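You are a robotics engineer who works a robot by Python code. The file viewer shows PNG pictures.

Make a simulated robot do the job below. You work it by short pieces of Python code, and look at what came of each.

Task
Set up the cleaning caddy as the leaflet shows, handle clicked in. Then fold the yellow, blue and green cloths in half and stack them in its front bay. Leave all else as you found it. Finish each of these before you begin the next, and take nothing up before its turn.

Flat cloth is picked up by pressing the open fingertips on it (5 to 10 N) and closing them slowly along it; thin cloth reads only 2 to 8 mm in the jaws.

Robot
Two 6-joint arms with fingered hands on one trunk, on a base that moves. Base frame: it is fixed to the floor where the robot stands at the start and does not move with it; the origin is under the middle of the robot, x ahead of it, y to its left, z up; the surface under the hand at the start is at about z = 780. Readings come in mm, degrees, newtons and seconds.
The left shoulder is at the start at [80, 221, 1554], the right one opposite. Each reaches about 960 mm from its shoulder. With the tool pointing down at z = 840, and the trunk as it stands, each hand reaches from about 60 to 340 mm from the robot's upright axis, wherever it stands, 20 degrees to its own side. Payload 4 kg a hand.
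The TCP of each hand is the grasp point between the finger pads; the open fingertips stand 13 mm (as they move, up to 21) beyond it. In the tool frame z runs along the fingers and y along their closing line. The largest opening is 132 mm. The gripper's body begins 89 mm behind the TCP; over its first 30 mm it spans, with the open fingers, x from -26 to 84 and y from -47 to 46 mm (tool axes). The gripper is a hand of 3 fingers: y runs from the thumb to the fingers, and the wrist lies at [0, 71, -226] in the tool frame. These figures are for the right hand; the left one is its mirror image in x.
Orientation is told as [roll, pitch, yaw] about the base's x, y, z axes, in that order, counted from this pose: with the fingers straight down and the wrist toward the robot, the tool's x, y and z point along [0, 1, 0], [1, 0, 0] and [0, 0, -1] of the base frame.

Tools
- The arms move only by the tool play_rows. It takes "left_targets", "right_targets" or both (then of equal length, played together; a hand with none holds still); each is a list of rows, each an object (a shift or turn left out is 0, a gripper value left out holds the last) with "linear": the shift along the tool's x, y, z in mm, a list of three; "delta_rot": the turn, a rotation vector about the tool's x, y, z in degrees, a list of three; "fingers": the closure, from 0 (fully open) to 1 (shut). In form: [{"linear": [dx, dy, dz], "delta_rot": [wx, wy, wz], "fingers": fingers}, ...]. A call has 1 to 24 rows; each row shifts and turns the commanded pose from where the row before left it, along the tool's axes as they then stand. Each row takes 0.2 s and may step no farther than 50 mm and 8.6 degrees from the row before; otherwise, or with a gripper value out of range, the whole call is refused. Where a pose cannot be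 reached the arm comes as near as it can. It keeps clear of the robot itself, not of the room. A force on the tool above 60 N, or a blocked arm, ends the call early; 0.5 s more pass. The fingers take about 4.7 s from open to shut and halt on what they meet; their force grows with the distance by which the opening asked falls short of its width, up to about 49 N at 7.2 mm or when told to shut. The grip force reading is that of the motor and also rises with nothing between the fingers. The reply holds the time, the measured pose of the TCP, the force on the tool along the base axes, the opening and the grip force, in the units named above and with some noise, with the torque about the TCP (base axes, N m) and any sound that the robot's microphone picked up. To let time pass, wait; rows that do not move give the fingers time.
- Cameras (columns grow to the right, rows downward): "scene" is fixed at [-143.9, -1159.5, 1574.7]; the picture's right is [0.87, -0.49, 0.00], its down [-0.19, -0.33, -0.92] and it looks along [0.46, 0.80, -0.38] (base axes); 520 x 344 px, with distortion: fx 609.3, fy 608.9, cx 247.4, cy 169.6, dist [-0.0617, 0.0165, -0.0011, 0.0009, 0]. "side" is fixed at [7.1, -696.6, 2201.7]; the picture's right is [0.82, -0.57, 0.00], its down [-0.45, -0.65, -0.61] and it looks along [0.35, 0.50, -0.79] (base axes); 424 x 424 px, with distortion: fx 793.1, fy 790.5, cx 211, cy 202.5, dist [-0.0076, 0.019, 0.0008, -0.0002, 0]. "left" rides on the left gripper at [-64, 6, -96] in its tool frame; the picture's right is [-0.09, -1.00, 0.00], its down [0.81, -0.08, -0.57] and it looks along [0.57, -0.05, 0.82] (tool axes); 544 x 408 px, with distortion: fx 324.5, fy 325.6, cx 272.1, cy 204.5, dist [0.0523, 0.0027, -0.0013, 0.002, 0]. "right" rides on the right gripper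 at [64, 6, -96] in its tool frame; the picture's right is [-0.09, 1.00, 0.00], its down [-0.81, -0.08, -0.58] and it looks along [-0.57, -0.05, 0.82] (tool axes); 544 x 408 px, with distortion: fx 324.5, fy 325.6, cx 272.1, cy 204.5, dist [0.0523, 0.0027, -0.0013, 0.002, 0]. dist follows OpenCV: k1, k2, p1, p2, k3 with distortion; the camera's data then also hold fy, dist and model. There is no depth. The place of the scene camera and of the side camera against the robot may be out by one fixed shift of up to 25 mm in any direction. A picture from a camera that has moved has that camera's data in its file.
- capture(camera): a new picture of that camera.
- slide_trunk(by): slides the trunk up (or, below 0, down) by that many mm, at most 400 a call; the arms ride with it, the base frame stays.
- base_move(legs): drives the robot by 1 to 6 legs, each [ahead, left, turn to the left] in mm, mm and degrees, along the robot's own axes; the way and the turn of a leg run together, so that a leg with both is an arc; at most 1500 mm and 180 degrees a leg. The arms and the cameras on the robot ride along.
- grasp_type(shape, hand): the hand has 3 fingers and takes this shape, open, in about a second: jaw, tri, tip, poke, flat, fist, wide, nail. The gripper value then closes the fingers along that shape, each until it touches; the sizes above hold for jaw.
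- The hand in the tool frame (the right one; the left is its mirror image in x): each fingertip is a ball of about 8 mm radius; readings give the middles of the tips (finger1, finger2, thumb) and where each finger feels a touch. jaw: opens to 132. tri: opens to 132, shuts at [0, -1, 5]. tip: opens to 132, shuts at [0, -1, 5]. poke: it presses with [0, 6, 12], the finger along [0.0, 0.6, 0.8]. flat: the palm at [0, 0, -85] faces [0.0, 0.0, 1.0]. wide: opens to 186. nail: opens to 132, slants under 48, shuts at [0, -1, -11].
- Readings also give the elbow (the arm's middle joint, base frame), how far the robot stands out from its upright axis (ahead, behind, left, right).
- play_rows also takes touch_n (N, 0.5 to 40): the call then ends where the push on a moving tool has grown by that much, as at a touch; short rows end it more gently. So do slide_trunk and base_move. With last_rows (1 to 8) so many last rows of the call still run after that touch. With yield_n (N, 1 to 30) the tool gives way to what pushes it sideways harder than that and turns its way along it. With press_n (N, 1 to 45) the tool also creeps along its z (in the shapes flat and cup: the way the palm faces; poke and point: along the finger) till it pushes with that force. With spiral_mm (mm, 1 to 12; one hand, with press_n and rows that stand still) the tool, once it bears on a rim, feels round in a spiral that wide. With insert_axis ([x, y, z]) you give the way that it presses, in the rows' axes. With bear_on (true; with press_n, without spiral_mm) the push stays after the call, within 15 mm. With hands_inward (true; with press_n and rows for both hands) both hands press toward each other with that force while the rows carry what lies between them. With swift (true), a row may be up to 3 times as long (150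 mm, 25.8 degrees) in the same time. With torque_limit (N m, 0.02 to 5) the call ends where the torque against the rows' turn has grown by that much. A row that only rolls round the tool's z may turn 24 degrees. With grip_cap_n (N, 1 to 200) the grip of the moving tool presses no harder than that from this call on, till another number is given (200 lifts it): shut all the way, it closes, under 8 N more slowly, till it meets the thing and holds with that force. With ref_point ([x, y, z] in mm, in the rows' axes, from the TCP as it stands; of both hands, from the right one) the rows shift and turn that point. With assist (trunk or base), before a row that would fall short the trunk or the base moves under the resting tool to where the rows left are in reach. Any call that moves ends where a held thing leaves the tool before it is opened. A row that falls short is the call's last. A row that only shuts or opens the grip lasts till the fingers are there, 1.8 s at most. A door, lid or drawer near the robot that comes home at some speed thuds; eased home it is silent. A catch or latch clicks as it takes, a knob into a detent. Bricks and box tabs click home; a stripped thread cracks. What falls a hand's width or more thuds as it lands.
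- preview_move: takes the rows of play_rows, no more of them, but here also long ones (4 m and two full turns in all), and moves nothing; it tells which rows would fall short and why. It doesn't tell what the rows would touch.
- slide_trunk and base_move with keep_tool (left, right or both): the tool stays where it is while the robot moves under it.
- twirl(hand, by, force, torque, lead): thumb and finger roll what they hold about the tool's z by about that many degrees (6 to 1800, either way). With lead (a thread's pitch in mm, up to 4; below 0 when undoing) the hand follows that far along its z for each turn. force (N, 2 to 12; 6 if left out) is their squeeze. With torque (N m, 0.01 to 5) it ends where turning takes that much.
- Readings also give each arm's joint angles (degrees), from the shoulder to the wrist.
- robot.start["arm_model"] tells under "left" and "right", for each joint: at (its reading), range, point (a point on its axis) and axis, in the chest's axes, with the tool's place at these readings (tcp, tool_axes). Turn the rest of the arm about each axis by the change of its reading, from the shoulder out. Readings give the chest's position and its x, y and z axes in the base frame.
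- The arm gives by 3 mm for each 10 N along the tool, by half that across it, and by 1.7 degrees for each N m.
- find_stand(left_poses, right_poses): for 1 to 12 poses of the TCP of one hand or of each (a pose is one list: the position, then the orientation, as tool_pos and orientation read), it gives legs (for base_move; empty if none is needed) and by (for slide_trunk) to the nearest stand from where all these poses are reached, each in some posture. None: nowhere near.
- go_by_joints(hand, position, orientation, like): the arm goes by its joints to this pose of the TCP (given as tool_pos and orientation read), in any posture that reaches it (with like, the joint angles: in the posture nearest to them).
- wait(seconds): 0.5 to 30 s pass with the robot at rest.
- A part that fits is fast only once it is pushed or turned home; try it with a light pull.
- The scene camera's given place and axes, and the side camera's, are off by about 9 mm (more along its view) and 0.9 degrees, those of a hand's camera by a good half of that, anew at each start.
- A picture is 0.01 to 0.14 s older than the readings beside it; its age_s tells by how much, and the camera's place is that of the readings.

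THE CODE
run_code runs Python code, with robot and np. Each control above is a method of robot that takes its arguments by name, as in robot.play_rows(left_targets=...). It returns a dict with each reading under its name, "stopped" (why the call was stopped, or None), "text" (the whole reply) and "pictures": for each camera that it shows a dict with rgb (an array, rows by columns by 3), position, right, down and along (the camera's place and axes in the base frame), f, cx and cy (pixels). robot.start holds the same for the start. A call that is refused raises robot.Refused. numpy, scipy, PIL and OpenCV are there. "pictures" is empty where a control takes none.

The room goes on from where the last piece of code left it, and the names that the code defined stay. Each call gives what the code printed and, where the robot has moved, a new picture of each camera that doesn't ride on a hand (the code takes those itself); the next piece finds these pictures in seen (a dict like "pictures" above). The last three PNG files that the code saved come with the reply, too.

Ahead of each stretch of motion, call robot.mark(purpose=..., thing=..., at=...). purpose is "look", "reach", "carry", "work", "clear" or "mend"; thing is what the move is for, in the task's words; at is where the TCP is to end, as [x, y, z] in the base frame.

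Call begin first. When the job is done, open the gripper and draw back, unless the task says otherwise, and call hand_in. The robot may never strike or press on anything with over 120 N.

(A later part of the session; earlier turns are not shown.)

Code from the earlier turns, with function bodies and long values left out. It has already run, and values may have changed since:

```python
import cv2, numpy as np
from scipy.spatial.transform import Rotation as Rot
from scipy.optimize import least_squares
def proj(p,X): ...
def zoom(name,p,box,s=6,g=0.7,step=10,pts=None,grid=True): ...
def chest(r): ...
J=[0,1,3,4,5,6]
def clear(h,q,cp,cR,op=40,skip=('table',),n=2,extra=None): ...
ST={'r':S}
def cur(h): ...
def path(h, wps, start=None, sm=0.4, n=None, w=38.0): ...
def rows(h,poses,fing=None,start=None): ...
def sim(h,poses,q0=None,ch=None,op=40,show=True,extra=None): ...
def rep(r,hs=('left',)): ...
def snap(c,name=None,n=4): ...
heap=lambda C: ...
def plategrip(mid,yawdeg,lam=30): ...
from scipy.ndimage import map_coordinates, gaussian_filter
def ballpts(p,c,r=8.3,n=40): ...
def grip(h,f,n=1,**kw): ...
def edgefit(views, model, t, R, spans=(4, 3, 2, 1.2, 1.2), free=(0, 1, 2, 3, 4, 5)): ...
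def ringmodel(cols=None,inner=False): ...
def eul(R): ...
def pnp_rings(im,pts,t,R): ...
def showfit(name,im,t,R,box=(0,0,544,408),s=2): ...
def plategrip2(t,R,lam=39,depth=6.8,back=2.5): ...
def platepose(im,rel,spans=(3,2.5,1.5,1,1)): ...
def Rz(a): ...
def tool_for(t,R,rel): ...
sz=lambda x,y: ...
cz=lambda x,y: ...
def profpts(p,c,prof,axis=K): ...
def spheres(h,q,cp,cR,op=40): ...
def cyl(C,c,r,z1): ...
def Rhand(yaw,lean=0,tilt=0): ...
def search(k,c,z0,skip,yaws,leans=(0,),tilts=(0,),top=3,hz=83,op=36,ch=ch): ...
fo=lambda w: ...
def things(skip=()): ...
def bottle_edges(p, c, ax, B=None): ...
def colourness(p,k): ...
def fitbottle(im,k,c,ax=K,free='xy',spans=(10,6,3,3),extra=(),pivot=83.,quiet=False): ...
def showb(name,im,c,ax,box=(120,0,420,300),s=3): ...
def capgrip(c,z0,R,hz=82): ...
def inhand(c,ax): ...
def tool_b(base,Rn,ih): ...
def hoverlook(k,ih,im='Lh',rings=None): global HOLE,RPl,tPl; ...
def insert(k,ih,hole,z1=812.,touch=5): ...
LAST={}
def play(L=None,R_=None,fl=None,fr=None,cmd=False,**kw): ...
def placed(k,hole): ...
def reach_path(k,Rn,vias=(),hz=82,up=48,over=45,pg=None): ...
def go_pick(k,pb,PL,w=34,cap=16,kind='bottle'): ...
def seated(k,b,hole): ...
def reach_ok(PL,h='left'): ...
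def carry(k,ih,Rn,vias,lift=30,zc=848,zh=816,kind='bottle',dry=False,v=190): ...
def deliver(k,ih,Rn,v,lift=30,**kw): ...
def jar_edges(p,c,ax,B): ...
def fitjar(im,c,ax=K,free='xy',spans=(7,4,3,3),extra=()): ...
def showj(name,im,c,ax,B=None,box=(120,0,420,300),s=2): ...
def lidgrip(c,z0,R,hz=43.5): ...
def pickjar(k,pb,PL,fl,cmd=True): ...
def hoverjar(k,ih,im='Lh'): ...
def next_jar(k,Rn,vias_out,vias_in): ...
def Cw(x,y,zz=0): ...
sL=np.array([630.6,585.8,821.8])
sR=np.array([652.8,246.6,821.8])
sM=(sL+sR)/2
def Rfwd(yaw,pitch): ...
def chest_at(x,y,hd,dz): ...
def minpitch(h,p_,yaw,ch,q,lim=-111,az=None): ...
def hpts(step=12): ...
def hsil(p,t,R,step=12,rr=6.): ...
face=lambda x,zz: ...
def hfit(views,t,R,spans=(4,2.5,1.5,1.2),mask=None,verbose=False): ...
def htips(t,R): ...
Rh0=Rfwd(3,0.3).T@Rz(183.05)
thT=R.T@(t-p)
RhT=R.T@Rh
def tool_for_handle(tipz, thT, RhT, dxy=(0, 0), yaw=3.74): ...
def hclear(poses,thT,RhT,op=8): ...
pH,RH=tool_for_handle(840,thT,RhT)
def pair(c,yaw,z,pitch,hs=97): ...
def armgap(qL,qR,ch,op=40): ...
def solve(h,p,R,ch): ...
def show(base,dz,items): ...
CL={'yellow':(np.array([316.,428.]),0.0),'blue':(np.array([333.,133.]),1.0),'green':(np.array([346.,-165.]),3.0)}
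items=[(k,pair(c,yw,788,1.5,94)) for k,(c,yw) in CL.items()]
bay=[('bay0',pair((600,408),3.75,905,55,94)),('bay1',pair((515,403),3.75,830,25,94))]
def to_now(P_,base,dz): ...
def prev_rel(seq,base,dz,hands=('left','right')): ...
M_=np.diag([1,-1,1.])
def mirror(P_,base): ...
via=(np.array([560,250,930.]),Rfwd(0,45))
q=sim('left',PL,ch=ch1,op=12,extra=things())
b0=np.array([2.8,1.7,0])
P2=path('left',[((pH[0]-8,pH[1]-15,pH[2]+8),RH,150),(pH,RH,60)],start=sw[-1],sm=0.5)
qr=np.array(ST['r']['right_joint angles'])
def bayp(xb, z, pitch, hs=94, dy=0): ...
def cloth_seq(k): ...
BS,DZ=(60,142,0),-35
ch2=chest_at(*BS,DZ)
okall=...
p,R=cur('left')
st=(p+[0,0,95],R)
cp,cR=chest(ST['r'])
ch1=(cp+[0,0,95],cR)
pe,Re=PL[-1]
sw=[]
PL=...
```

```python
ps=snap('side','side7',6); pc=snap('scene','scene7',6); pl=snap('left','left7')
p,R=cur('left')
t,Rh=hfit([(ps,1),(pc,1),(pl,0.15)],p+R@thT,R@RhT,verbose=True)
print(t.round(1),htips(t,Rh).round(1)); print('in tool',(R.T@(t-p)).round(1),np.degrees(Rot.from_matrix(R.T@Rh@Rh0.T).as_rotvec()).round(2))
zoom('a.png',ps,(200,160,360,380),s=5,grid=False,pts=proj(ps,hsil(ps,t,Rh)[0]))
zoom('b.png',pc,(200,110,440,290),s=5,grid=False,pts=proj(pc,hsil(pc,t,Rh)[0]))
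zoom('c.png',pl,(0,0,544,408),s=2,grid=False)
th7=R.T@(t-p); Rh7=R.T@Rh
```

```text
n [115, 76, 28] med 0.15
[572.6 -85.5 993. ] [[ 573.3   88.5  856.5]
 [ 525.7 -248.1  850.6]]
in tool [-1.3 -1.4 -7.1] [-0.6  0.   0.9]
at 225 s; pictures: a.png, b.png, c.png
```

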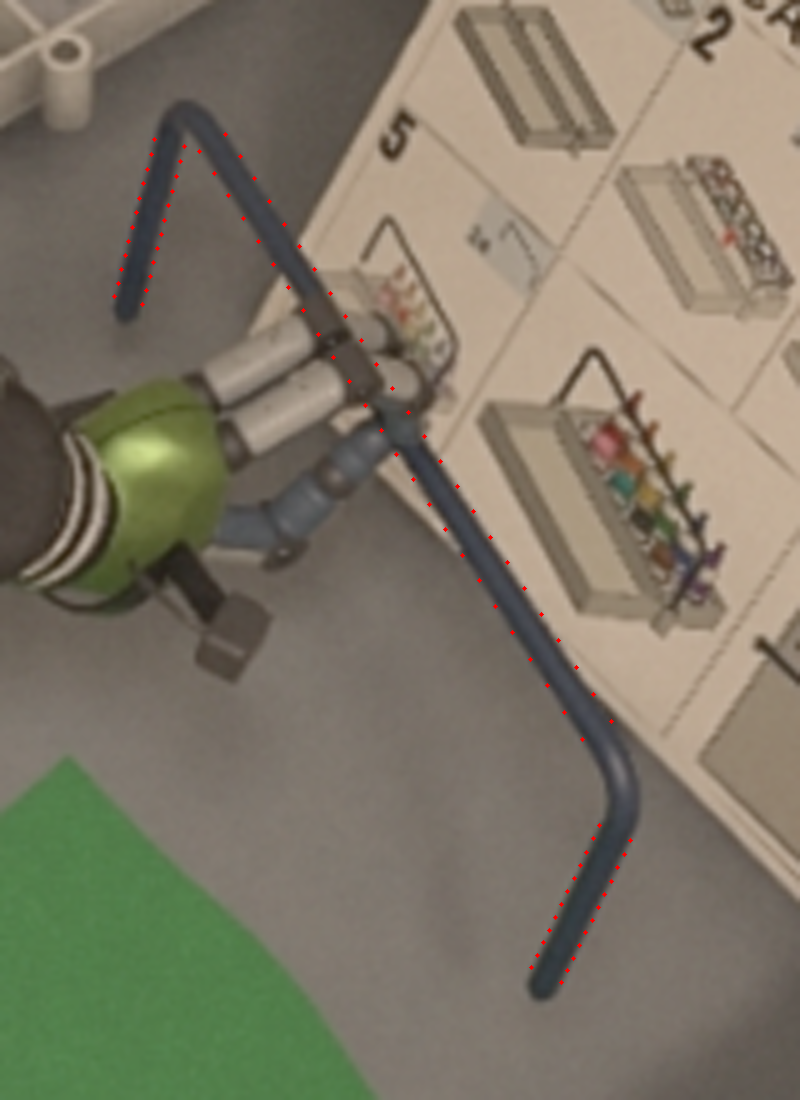

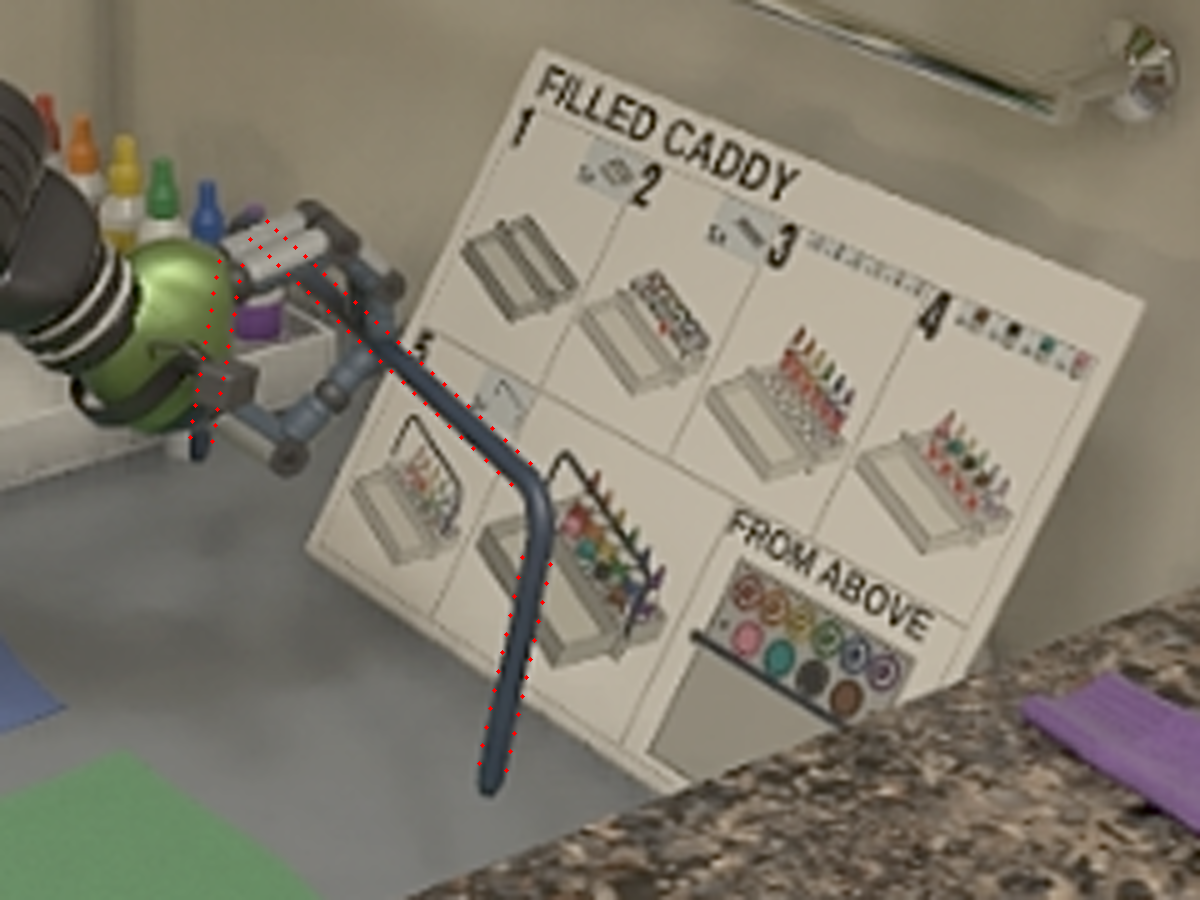

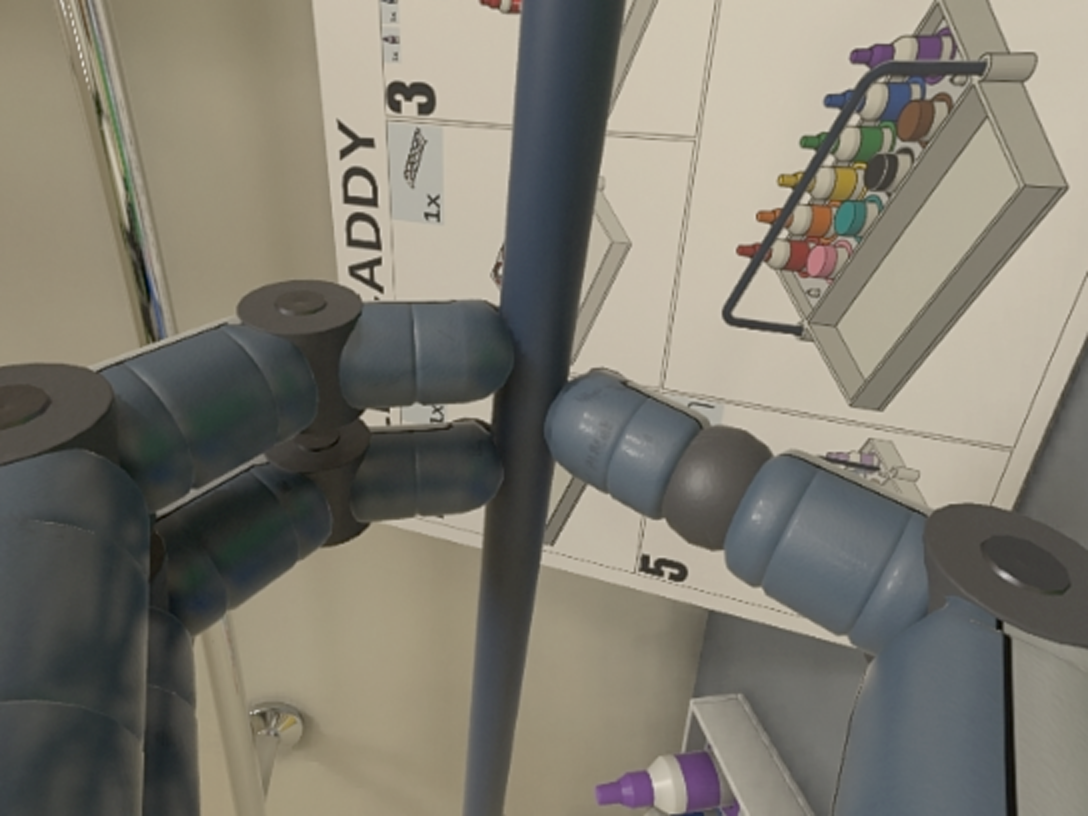

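```python
thT=(thT+th7)/2; thT[2]=th7[2]; RhT=Rh7
def arc_leg(x,y,hd):
    x0,y0,h0=ST['r']['robot x, y, heading']; th=hd-h0; d=Rz(-h0-th/2)@[x-x0,y-y0,0]
    k=1 if abs(th)<1e-3 else np.radians(th/2)/np.sin(np.radians(th/2)); return [float(d[0]*k),float(d[1]*k),float(th)]
leg=arc_leg(*BS); print(leg)
pH,RH=tool_for_handle(836,thT,RhT)
robot.mark(purpose='carry',thing='handle',at=[float(v) for v in pH])
r=robot.play_rows(left_targets=[{'fingers':1.0}],grip_cap_n=7); rep(r)
r=robot.base_move(legs=[leg]); rep(r); print(r['robot x, y, heading'],r['chest position'])
if not r['stopped']:
    P2=path('left',[((pH[0]-6,pH[1]-10,pH[2]+8),RH,150),(pH,RH,60)],sm=0.5)
    hc=hclear(P2,thT,RhT); print(hc)
    if hc[0][0]>5 and reach_ok(P2): r=play(L=P2,fl=1.0)
ps=snap('side','side8',6); pc=snap('scene','scene8',6); pl=snap('left','left8')
p,R=cur('left')
t,Rh=hfit([(ps,1),(pc,1),(pl,0.15)],p+R@thT,R@RhT,verbose=True)
print(t.round(1),htips(t,Rh).round(1)); print('in tool',(R.T@(t-p)).round(1),np.degrees(Rot.from_matrix(R.T@Rh@Rh0.T).as_rotvec()).round(2))
zoom('a.png',ps,(90,0,260,200),s=5,grid=False,pts=proj(ps,hsil(ps,t,Rh)[0]))
zoom('b.png',pc,(140,70,290,220),s=6,grid=False,pts=proj(pc,hsil(pc,t,Rh)[0]))
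zoom('c.png',pl,(0,0,544,408),s=2,grid=False)
```

```text
[18.271213737755748, 152.19692577639, 30.6]
t=225.5 stopped: None {}
  left [579.9, -85.1, 993.1] [1.1, -80.0, -8.9] F [0.7, -0.6, -2.9] T [-0.12, -0.25, -0.08] w 6.8 g 8.1 q [-16.6, -15.1, 0.0, 104.1, -28.3, -59.2, 47.3]
  extra {'left_mean force': [0.59, -0.7, -3.06], 'left_touch': [[-11.8, 3.8, -9.7], [11.7, 4.2, -9.3], [0.1, -7.2, -8.6]], 'right_mean force': [0.68, 0.11, -0.94], "left joints allow a turn about the tool's z of": [210.0, -70.0]}
t=228.3 stopped: None {}
  left [599.2, 361.2, 993.2] [1.2, -80.0, 21.5] F [0.3, 0.1, -3.2] T [0.0, -0.34, -0.16] w 7.5 g 7.0 q [-16.6, -15.1, 0.0, 104.1, -28.3, -59.2, 47.3]
  extra {'left_touch': [[-10.8, 4.0, -9.0], [11.0, 4.5, -9.0], [-0.2, -6.7, -10.2]]}
[54.6, 144.0, 0.2] [57.9, 137.2, 1517.9]
[(11, 'caddy', 6), (21, 'lwall', 6), (49, 'table', 6), (59, 'pink', 4), (60, 'brown', 6)]
preview: every row is in reach
t=230.2 stopped: None {}
  left [648.5, 419.4, 978.2] [-72.3, -89.3, 76.0] F [1.0, 0.0, -3.0] T [-0.12, -0.37, -0.17] w 7.6 g 7.3 q [9.0, -12.0, 0.0, 92.6, 9.0, -31.2, -10.6]
  extra {'left_touch': [[-11.0, 4.6, -9.1], [12.3, 5.2, -9.1], [0.2, -6.3, -10.0]], "left joints allow a turn about the tool's z of": [150.0, -160.0]}
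n [32, 42, 36] med 0.08
[641.7 417.4 977.1] [[628.7 587.3 836. ]
 [648.2 247.9 835.2]]
in tool [-1.5 -1.2 -6.9] [ 0.8 -0.4  0.8]
at 230 s; pictures: scene, side, a.png, b.png, c.png
```

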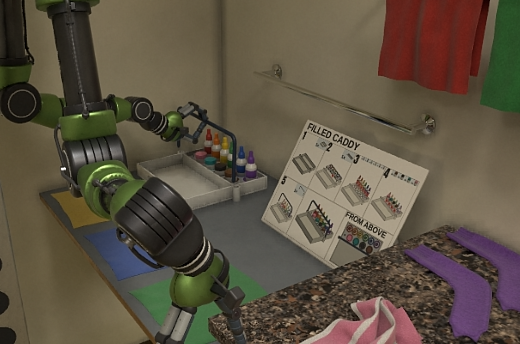

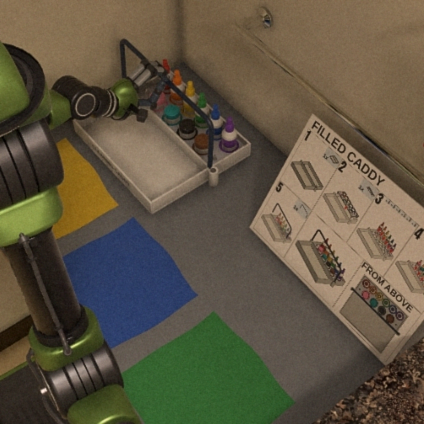

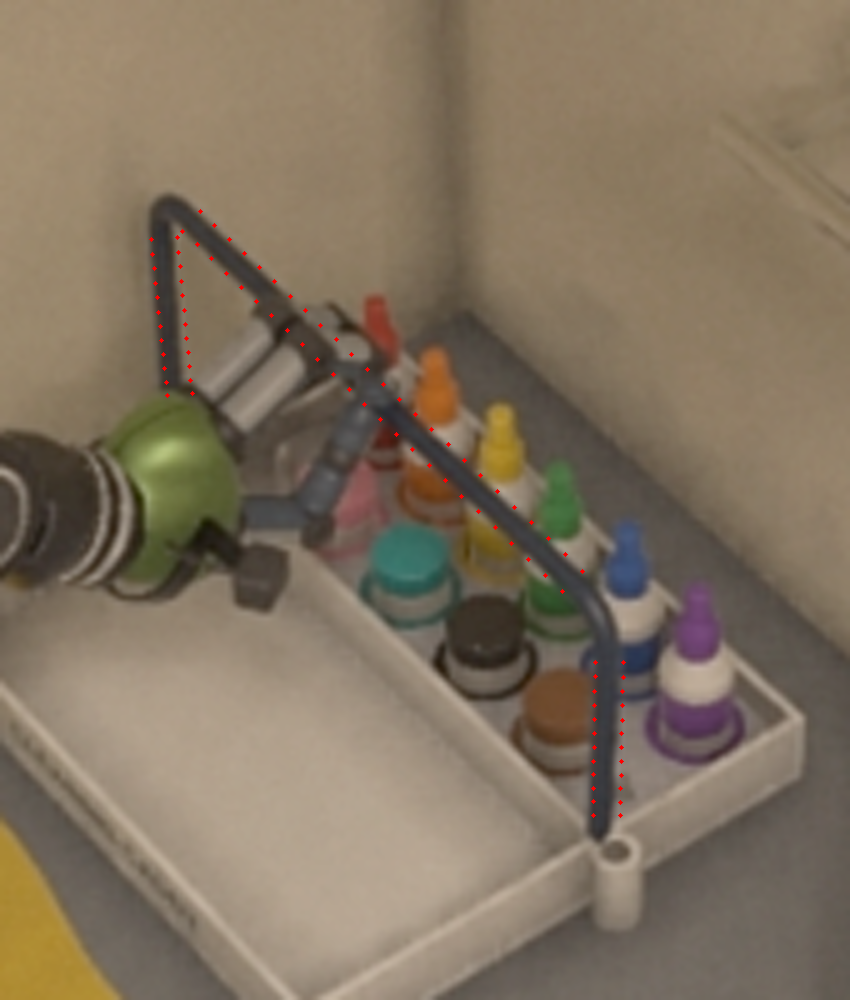

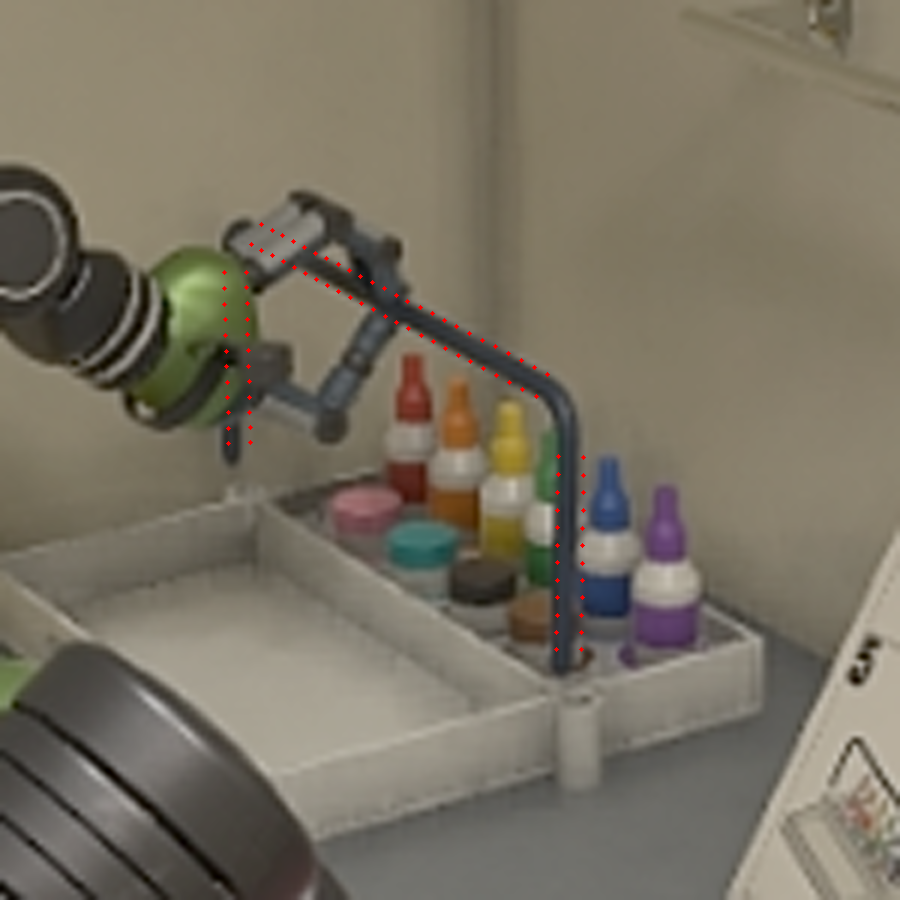

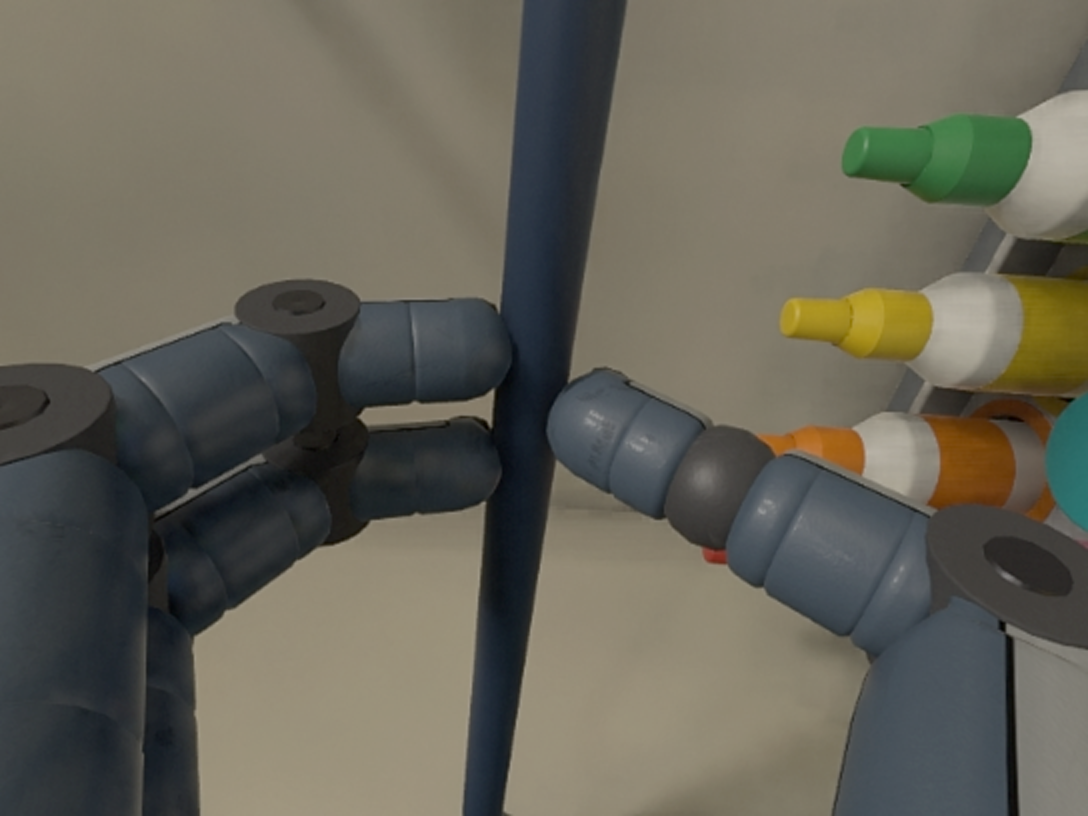

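```python
def hfit2(views,t,R,spans=(3,2.5,2,1.5,1.5),occl=None):
    t=np.array(t,float); R=np.array(R)
    for span in spans:
        obs=[]
        for p,wt,sel in views:
            img=p['rgb'].astype(float); X,Tn,Sn=hsil(p,t,R,step=5); rs=np.linspace(-span,span,31)
            W=X[:,None,:]+Sn[:,None,:]*rs[None,:,None]; uv=proj(p,W.reshape(-1,3)).reshape(len(X),-1,2)
            ok=((uv[...,0]>1)&(uv[...,0]<img.shape[1]-2)&(uv[...,1]>1)&(uv[...,1]<img.shape[0]-2)).all(1)&((X-p['position'])@p['along']>20)
            loc=(X-6*Sn-t)@R; ok&=sel(loc)
            v=np.stack([map_coordinates(img[...,k],[uv[...,1],uv[...,0]],order=3,mode='nearest') for k in range(3)],-1)[...,:2].sum(-1)
            g=gaussian_filter(np.gradient(v,axis=1),(0,1.5)); j=g.argmax(1); ok&=(j>0)&(j<30)&(v[:,-1]-v[:,0]>25)
            i=np.where(ok)[0]
            if len(i)==0: continue
            a_=proj(p,X[i]); b_=proj(p,X[i]+0.5*Tn[i]); d=b_-a_; d/=np.linalg.norm(d,axis=1)[:,None]
            obs.append((p,wt,(X[i]-t)@R,uv[i,j[i]],np.c_[-d[:,1],d[:,0]]))
        def un(x): return t+x[:3],Rot.from_rotvec(np.radians(x[3:])).as_matrix()@R
        def res(x):
            t2,R2=un(x); return np.concatenate([wt*((proj(p,X@R2.T+t2)-uv)*n).sum(1) for p,wt,X,uv,n in obs]+[0.02*x])
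        s=least_squares(res,np.zeros(6),loss='cauchy',f_scale=0.5); t,R=un(s.x)
    print('n',[len(o[2]) for o in obs],'med %.2f'%np.median(np.abs(s.fun)))
    return t,R
# model y>0 is the right leg
selS=lambda l:((l[:,0]<5)&((l[:,1]>25)|(l[:,1]<-85)))|((l[:,0]>5)&((l[:,1]>0)|(l[:,0]<100)))
selC=lambda l:((l[:,0]<5)&(l[:,1]>25))|((l[:,0]>5)&((l[:,1]>0)|(l[:,0]>122)))
selH=lambda l:(l[:,0]<5)&(np.abs(l[:,1])>25)
ps=snap('side','side8',16); pc=snap('scene','scene8',16)
Rg=Rot.from_euler('y',1.5,degrees=True).as_matrix()@Rh
for vs in([(ps,1,selS),(pc,1,selC),(pl,0.15,selH)],[(ps,1,selS),(pc,1,selC)]):
    t2,R2=hfit2(vs,t,Rg); print(t2.round(1),htips(t2,R2).round(1).tolist())
def circ(c,r,n=16): a=np.linspace(0,2*np.pi,n,endpoint=False); return np.array(c)+r*np.c_[np.cos(a),np.sin(a),0*a]
s3=[np.r_[sL[:2],821.8],np.r_[sR[:2],821.8]]
ptsf=lambda p:proj(p,np.r_[hsil(p,t2,R2)[0],htips(t2,R2),circ(s3[0],7),circ(s3[1],7)])
zoom('a.png',ps,(185,130,240,195),s=14,grid=False,pts=ptsf(ps))
zoom('b.png',pc,(165,125,255,205),s=12,grid=False,pts=ptsf(pc))
zoom('c.png',ps,(105,30,165,100),s=12,grid=False,pts=ptsf(ps))
```

```text
n [157, 87, 60] med 0.18
[641.5 417.6 977.1] [[624.0, 587.2, 836.2], [644.1, 247.8, 835.3]]
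n [157, 87] med 0.24
[641.3 417.1 977.5] [[624.0, 587.1, 837.0], [644.0, 247.7, 835.4]]
at 230 s; pictures: a.png, b.png, c.png
```

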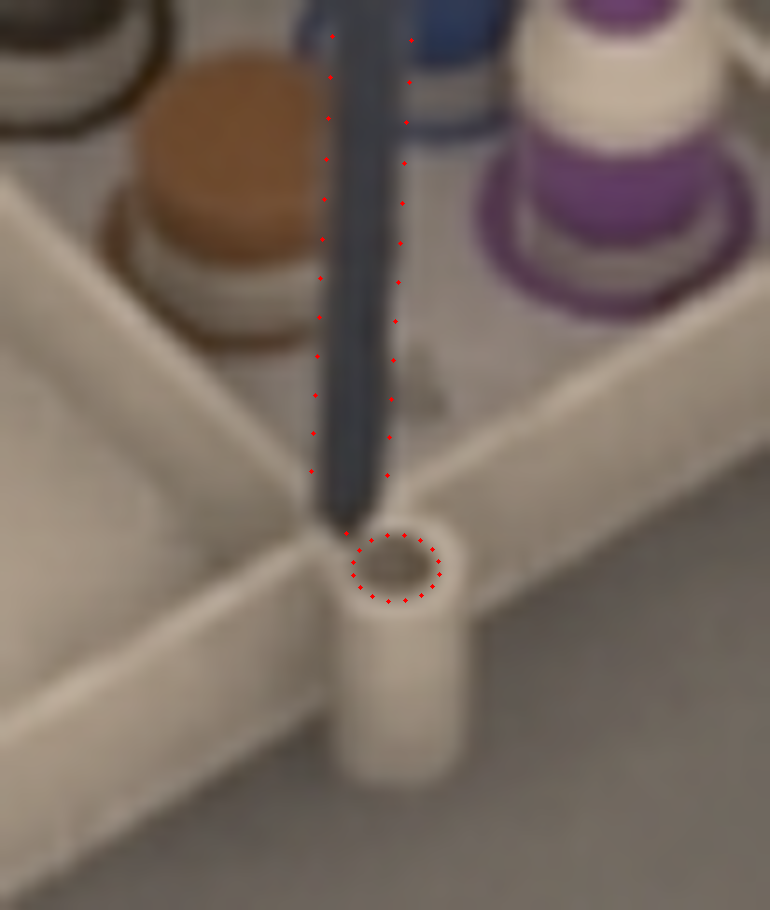

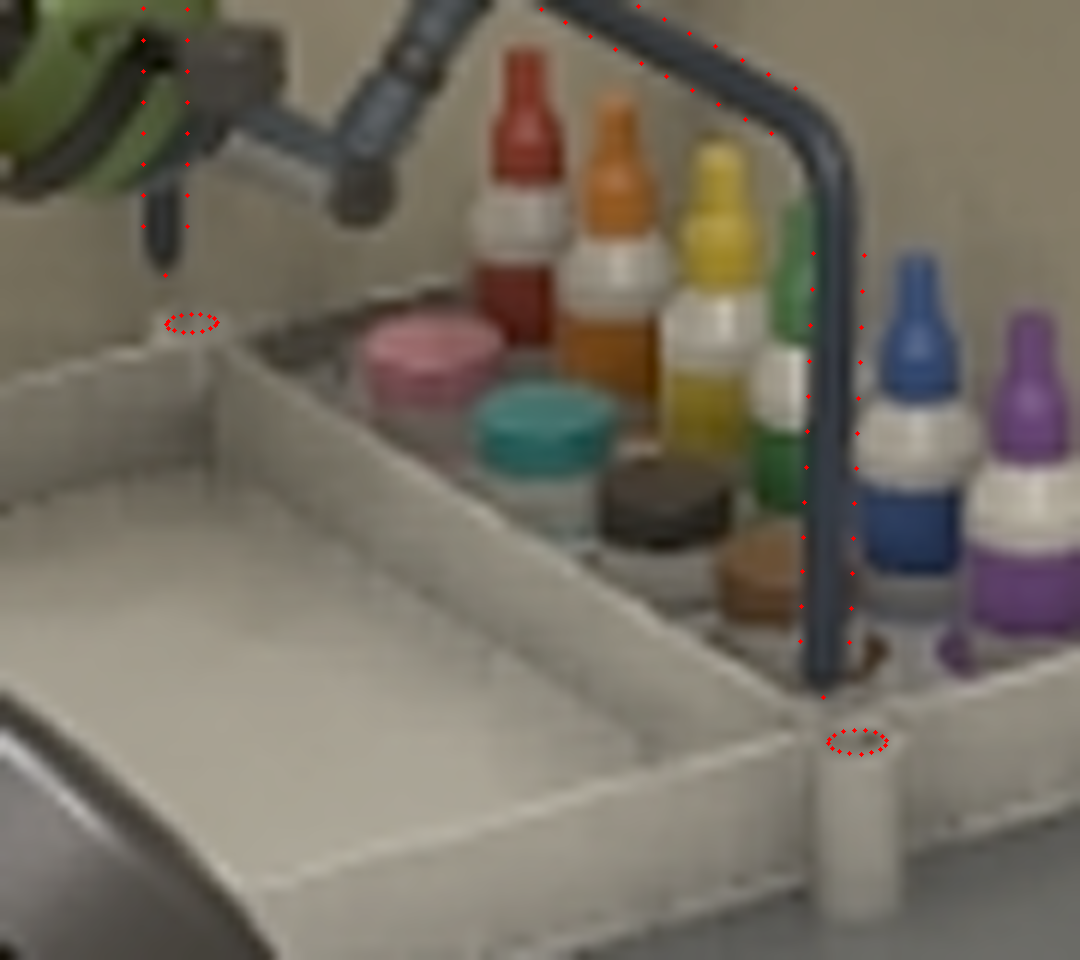

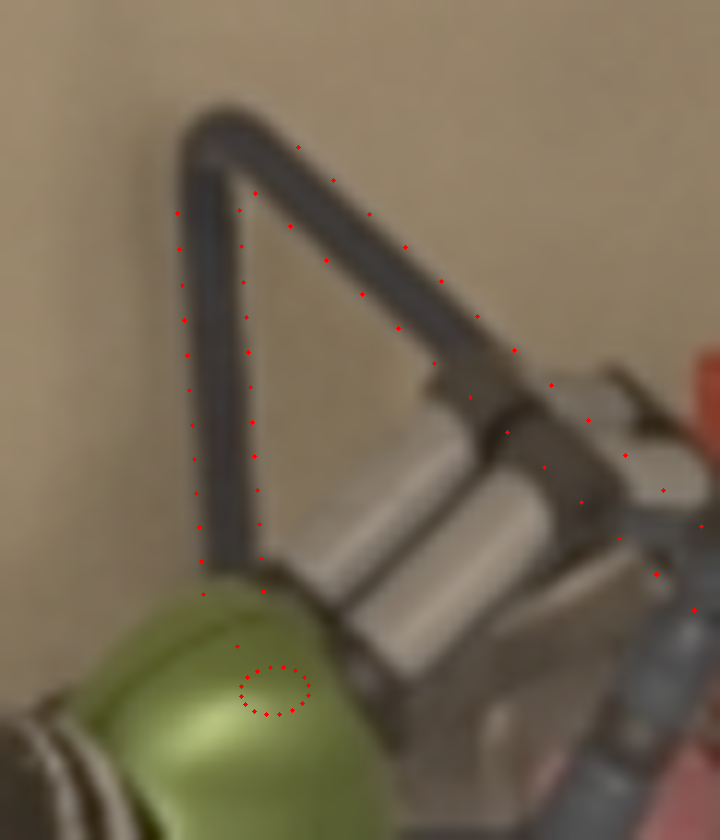

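```python
t2,R2=hfit2([(ps,1,selS),(pc,1,selC),(pl,0.15,selH)],t,Rg)
p,R=cur('left'); thT=R.T@(t2-p); RhT=R.T@R2
pH,RH=tool_for_handle(824,thT,RhT); pM,_=tool_for_handle(831,thT,RhT)
P2=path('left',[(pM,RH,25),(pH,RH,25)],sm=0.3,w=12)
r=play(L=P2,fl=1.0)
def hmeas(tag):
    ps=snap('side','side'+tag,12); pc=snap('scene','scene'+tag,12); pl=snap('left','left'+tag,2); p,R=cur('left')
    t2,R2=hfit2([(ps,1,selS),(pc,1,selC),(pl,0.15,selH)],p+R@thT,R@RhT); print('bar',t2.round(1),'tips',htips(t2,R2).round(1).tolist(),'in tool',(R.T@(t2-p)).round(1))
    f=lambda p:proj(p,np.r_[hsil(p,t2,R2)[0],htips(t2,R2),circ(s3[0],7),circ(s3[1],7)])
    zoom('a.png',ps,(185,130,240,195),s=12,grid=False,pts=f(ps)); zoom('b.png',pc,(165,115,255,205),s=10,grid=False,pts=f(pc)); zoom('c.png',pl,(0,0,544,408),s=1.5,grid=False)
    return t2,R2
t2,R2=hmeas('9'); print(sL,sR)
```

```text
n [157, 87, 60] med 0.18
t=231.4 stopped: None {}
  left [648.2, 417.7, 967.8] [-161.9, -87.2, 166.0] F [0.8, 0.0, -2.5] T [-0.12, -0.31, -0.16] w 7.6 g 7.0 q [8.5, -11.6, 0.0, 88.4, 10.1, -24.5, -11.2]
  extra {'left_touch': [[-11.0, 4.0, -8.7], [11.8, 5.5, -9.2], [0.9, -7.2, -9.9]], "left joints allow a turn about the tool's z of": [150.0, -160.0]}
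n [161, 93, 60] med 0.18
bar [641.6 416.8 966.1] tips [[629.6, 586.4, 824.7], [651.6, 247.2, 824.6]] in tool [-0.4 -1.4 -6.7]
[630.6 585.8 821.8] [652.8 246.6 821.8]
at 231 s; pictures: scene, side, a.png, b.png, c.png
```

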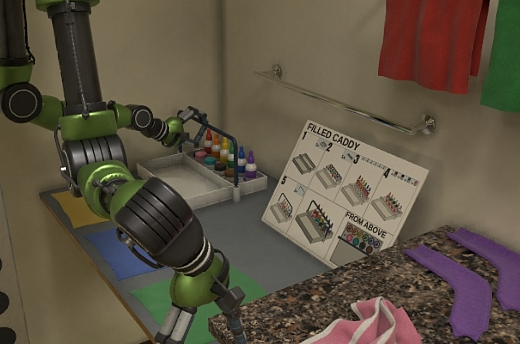

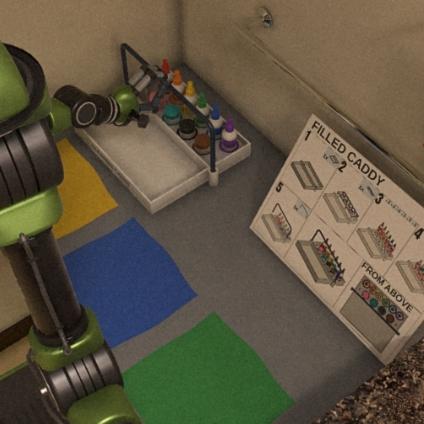

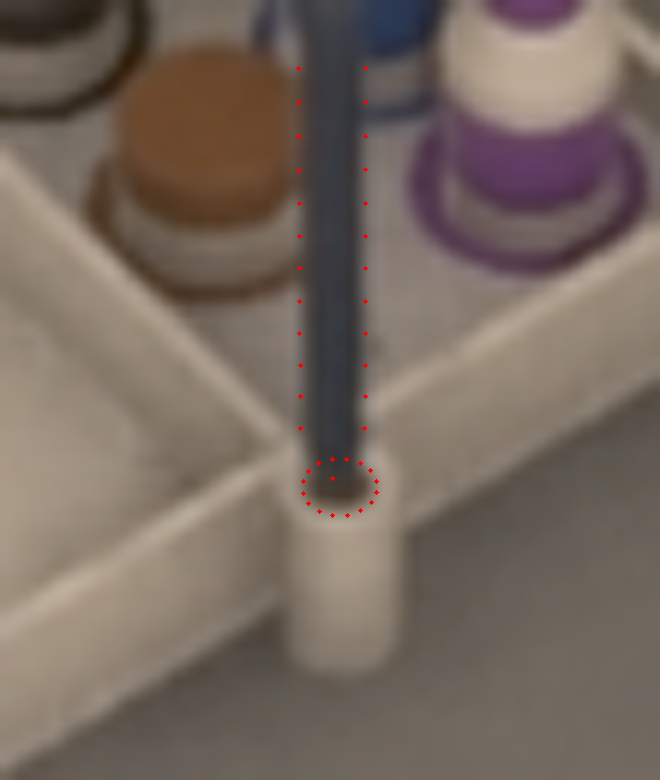

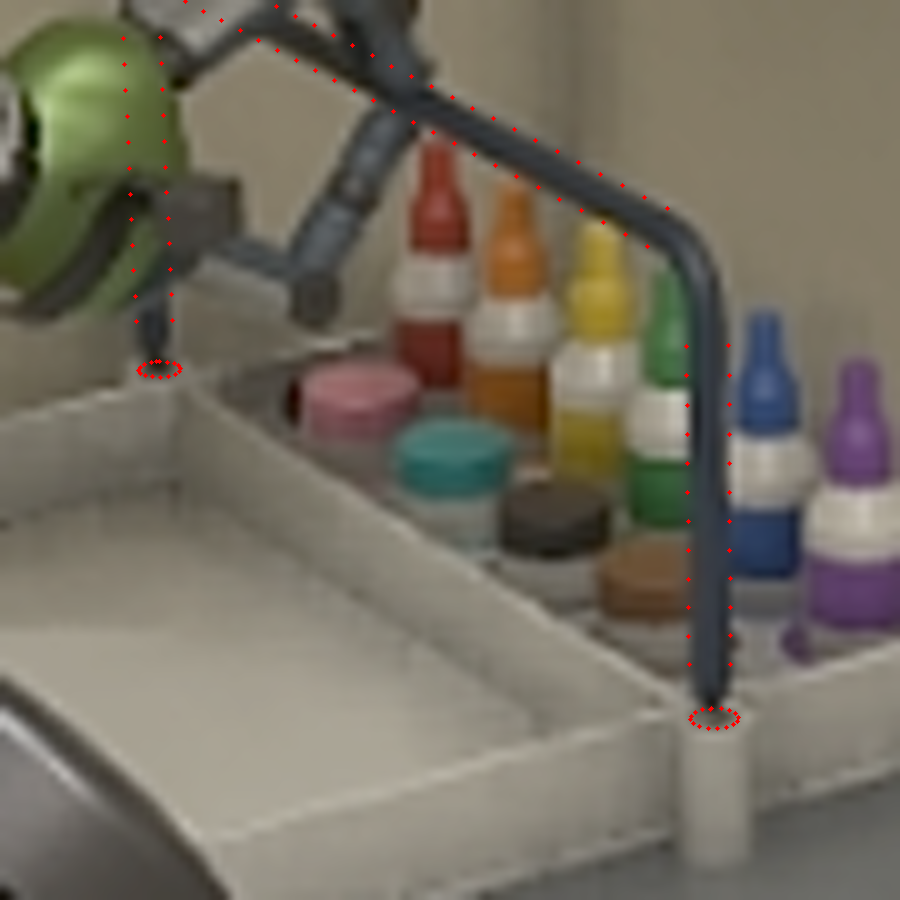

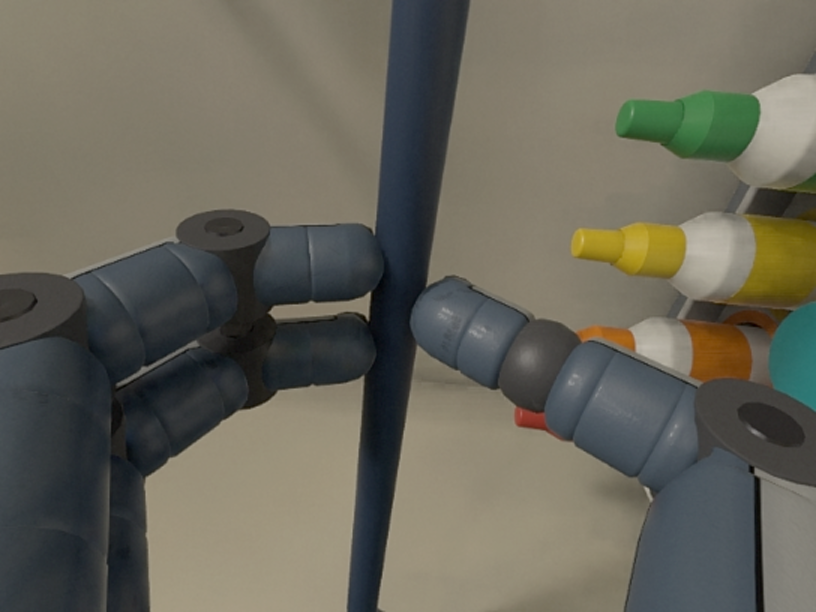

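```python
robot.mark(purpose='work',thing='handle',at=[649,417,926])
p,R=cur('left'); d=np.array([1.0,-0.5,0])
P2=[(p+d+[0,0,-dz],R) for dz in(2,5,9,13,17,21,25,28,31,34,36,38,40,42,44)]
r=play(L=P2,fl=1.0,touch_n=6)
t2,R2=hmeas('10')
```

```text
t=232.8 stopped: stopped in row 5 (left hand): the force on the tool changed by as much as was asked; the commanded pose now lies on the row's line, as far along as the tool got {}
  left [651.1, 417.3, 962.8] [-162.0, -87.2, 166.1] F [0.6, 0.0, 0.4] T [-0.14, -0.34, -0.16] w 6.1 g 6.7 q [8.3, -10.9, 0.0, 86.9, 10.0, -23.7, -11.1]
  extra {'left_touch': [[-11.0, 5.2, -7.8], [11.9, 4.7, -8.0], [-1.0, -6.3, -9.7]], "left joints allow a turn about the tool's z of": [150.0, -160.0], 'stopped in row 5 (left hand)': "the force on the tool changed by as much as was asked; the commanded pose now lies on the row's line, as far along as the tool got"}
n [148, 92, 60] med 0.18
bar [644.9 416.3 962.2] tips [[638.1, 586.2, 820.7], [660.1, 246.9, 820.8]] in tool [-0.5 -0.3 -6.3]
at 233 s; pictures: scene, side, a.png, b.png, c.png
```

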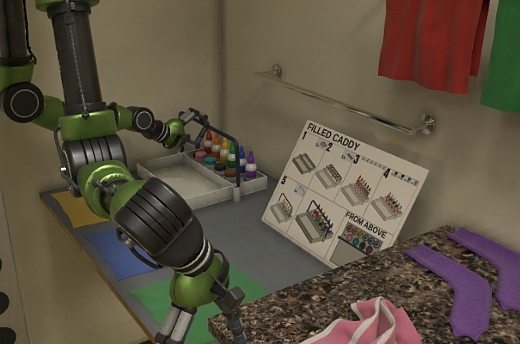

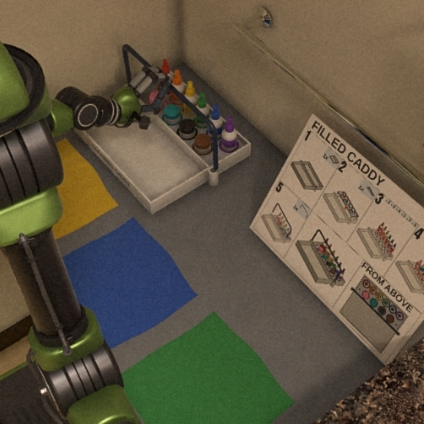

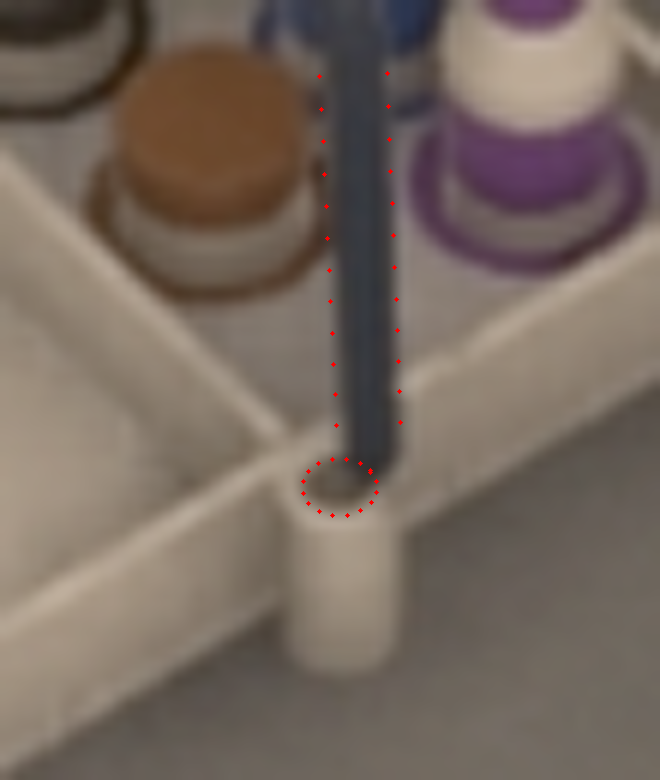

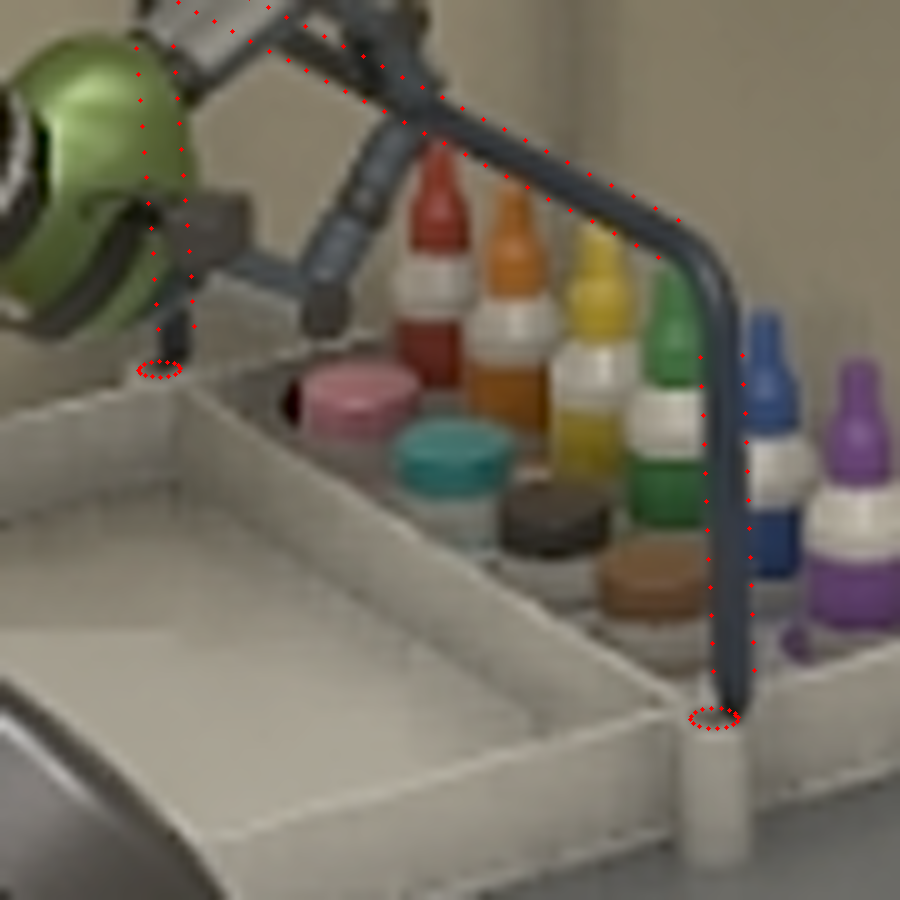

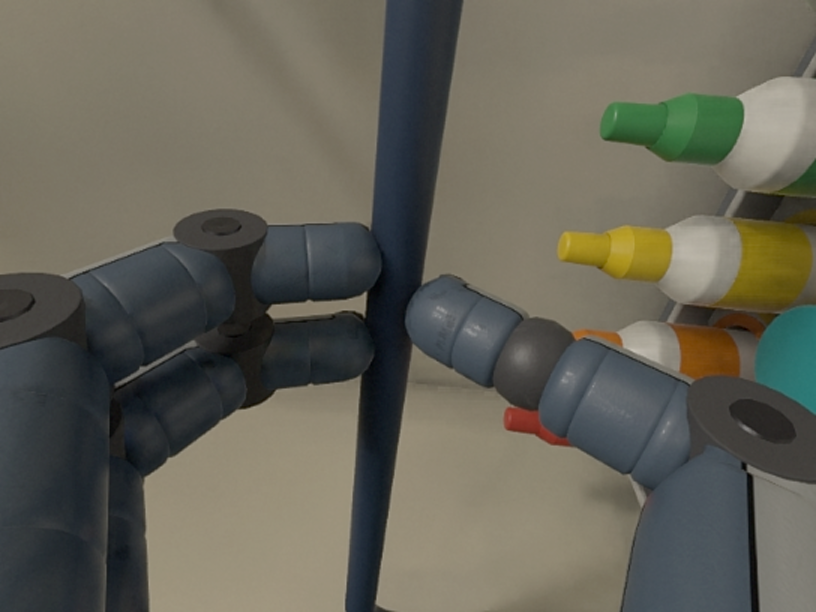

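```python
robot.mark(purpose='mend',thing='handle',at=[648,417,965])
p,R=cur('left'); thT=R.T@(t2-p); RhT=R.T@R2; thT[1]=-1.2
pH,RH=tool_for_handle(822.8,thT,RhT)
print(LAST['left'][0],p,pH)
P2=path('left',[(p+[-1,0,3.5],R,12),(pH+[0,0,1.5],RH,12),(pH,RH,10)],sm=0.2,w=5)
r=play(L=P2,fl=1.0)
t2,R2=hmeas('11')
```

```text
[651.1 417.3 962.8] [651.1 417.3 962.8] [647.9 417.2 965.6]
t=234.0 stopped: None {}
  left [646.8, 417.4, 965.7] [-140.8, -88.5, 145.0] F [1.3, 0.3, -3.2] T [-0.12, -0.41, -0.21] w 6.0 g 6.9 q [8.5, -11.8, 0.0, 89.2, 9.3, -26.7, -10.3]
  extra {'left_touch': [[-10.3, 3.7, -6.9], [12.6, 2.9, -6.6], [-0.1, -7.4, -8.3]], "left joints allow a turn about the tool's z of": [150.0, -160.0]}
n [148, 94, 59] med 0.17
bar [642.2 416.7 963.9] tips [[633.1, 585.2, 820.9], [659.5, 246.2, 824.0]] in tool [-0.3 -1.7 -4.7]
at 234 s; pictures: scene, side, a.png, b.png, c.png
```

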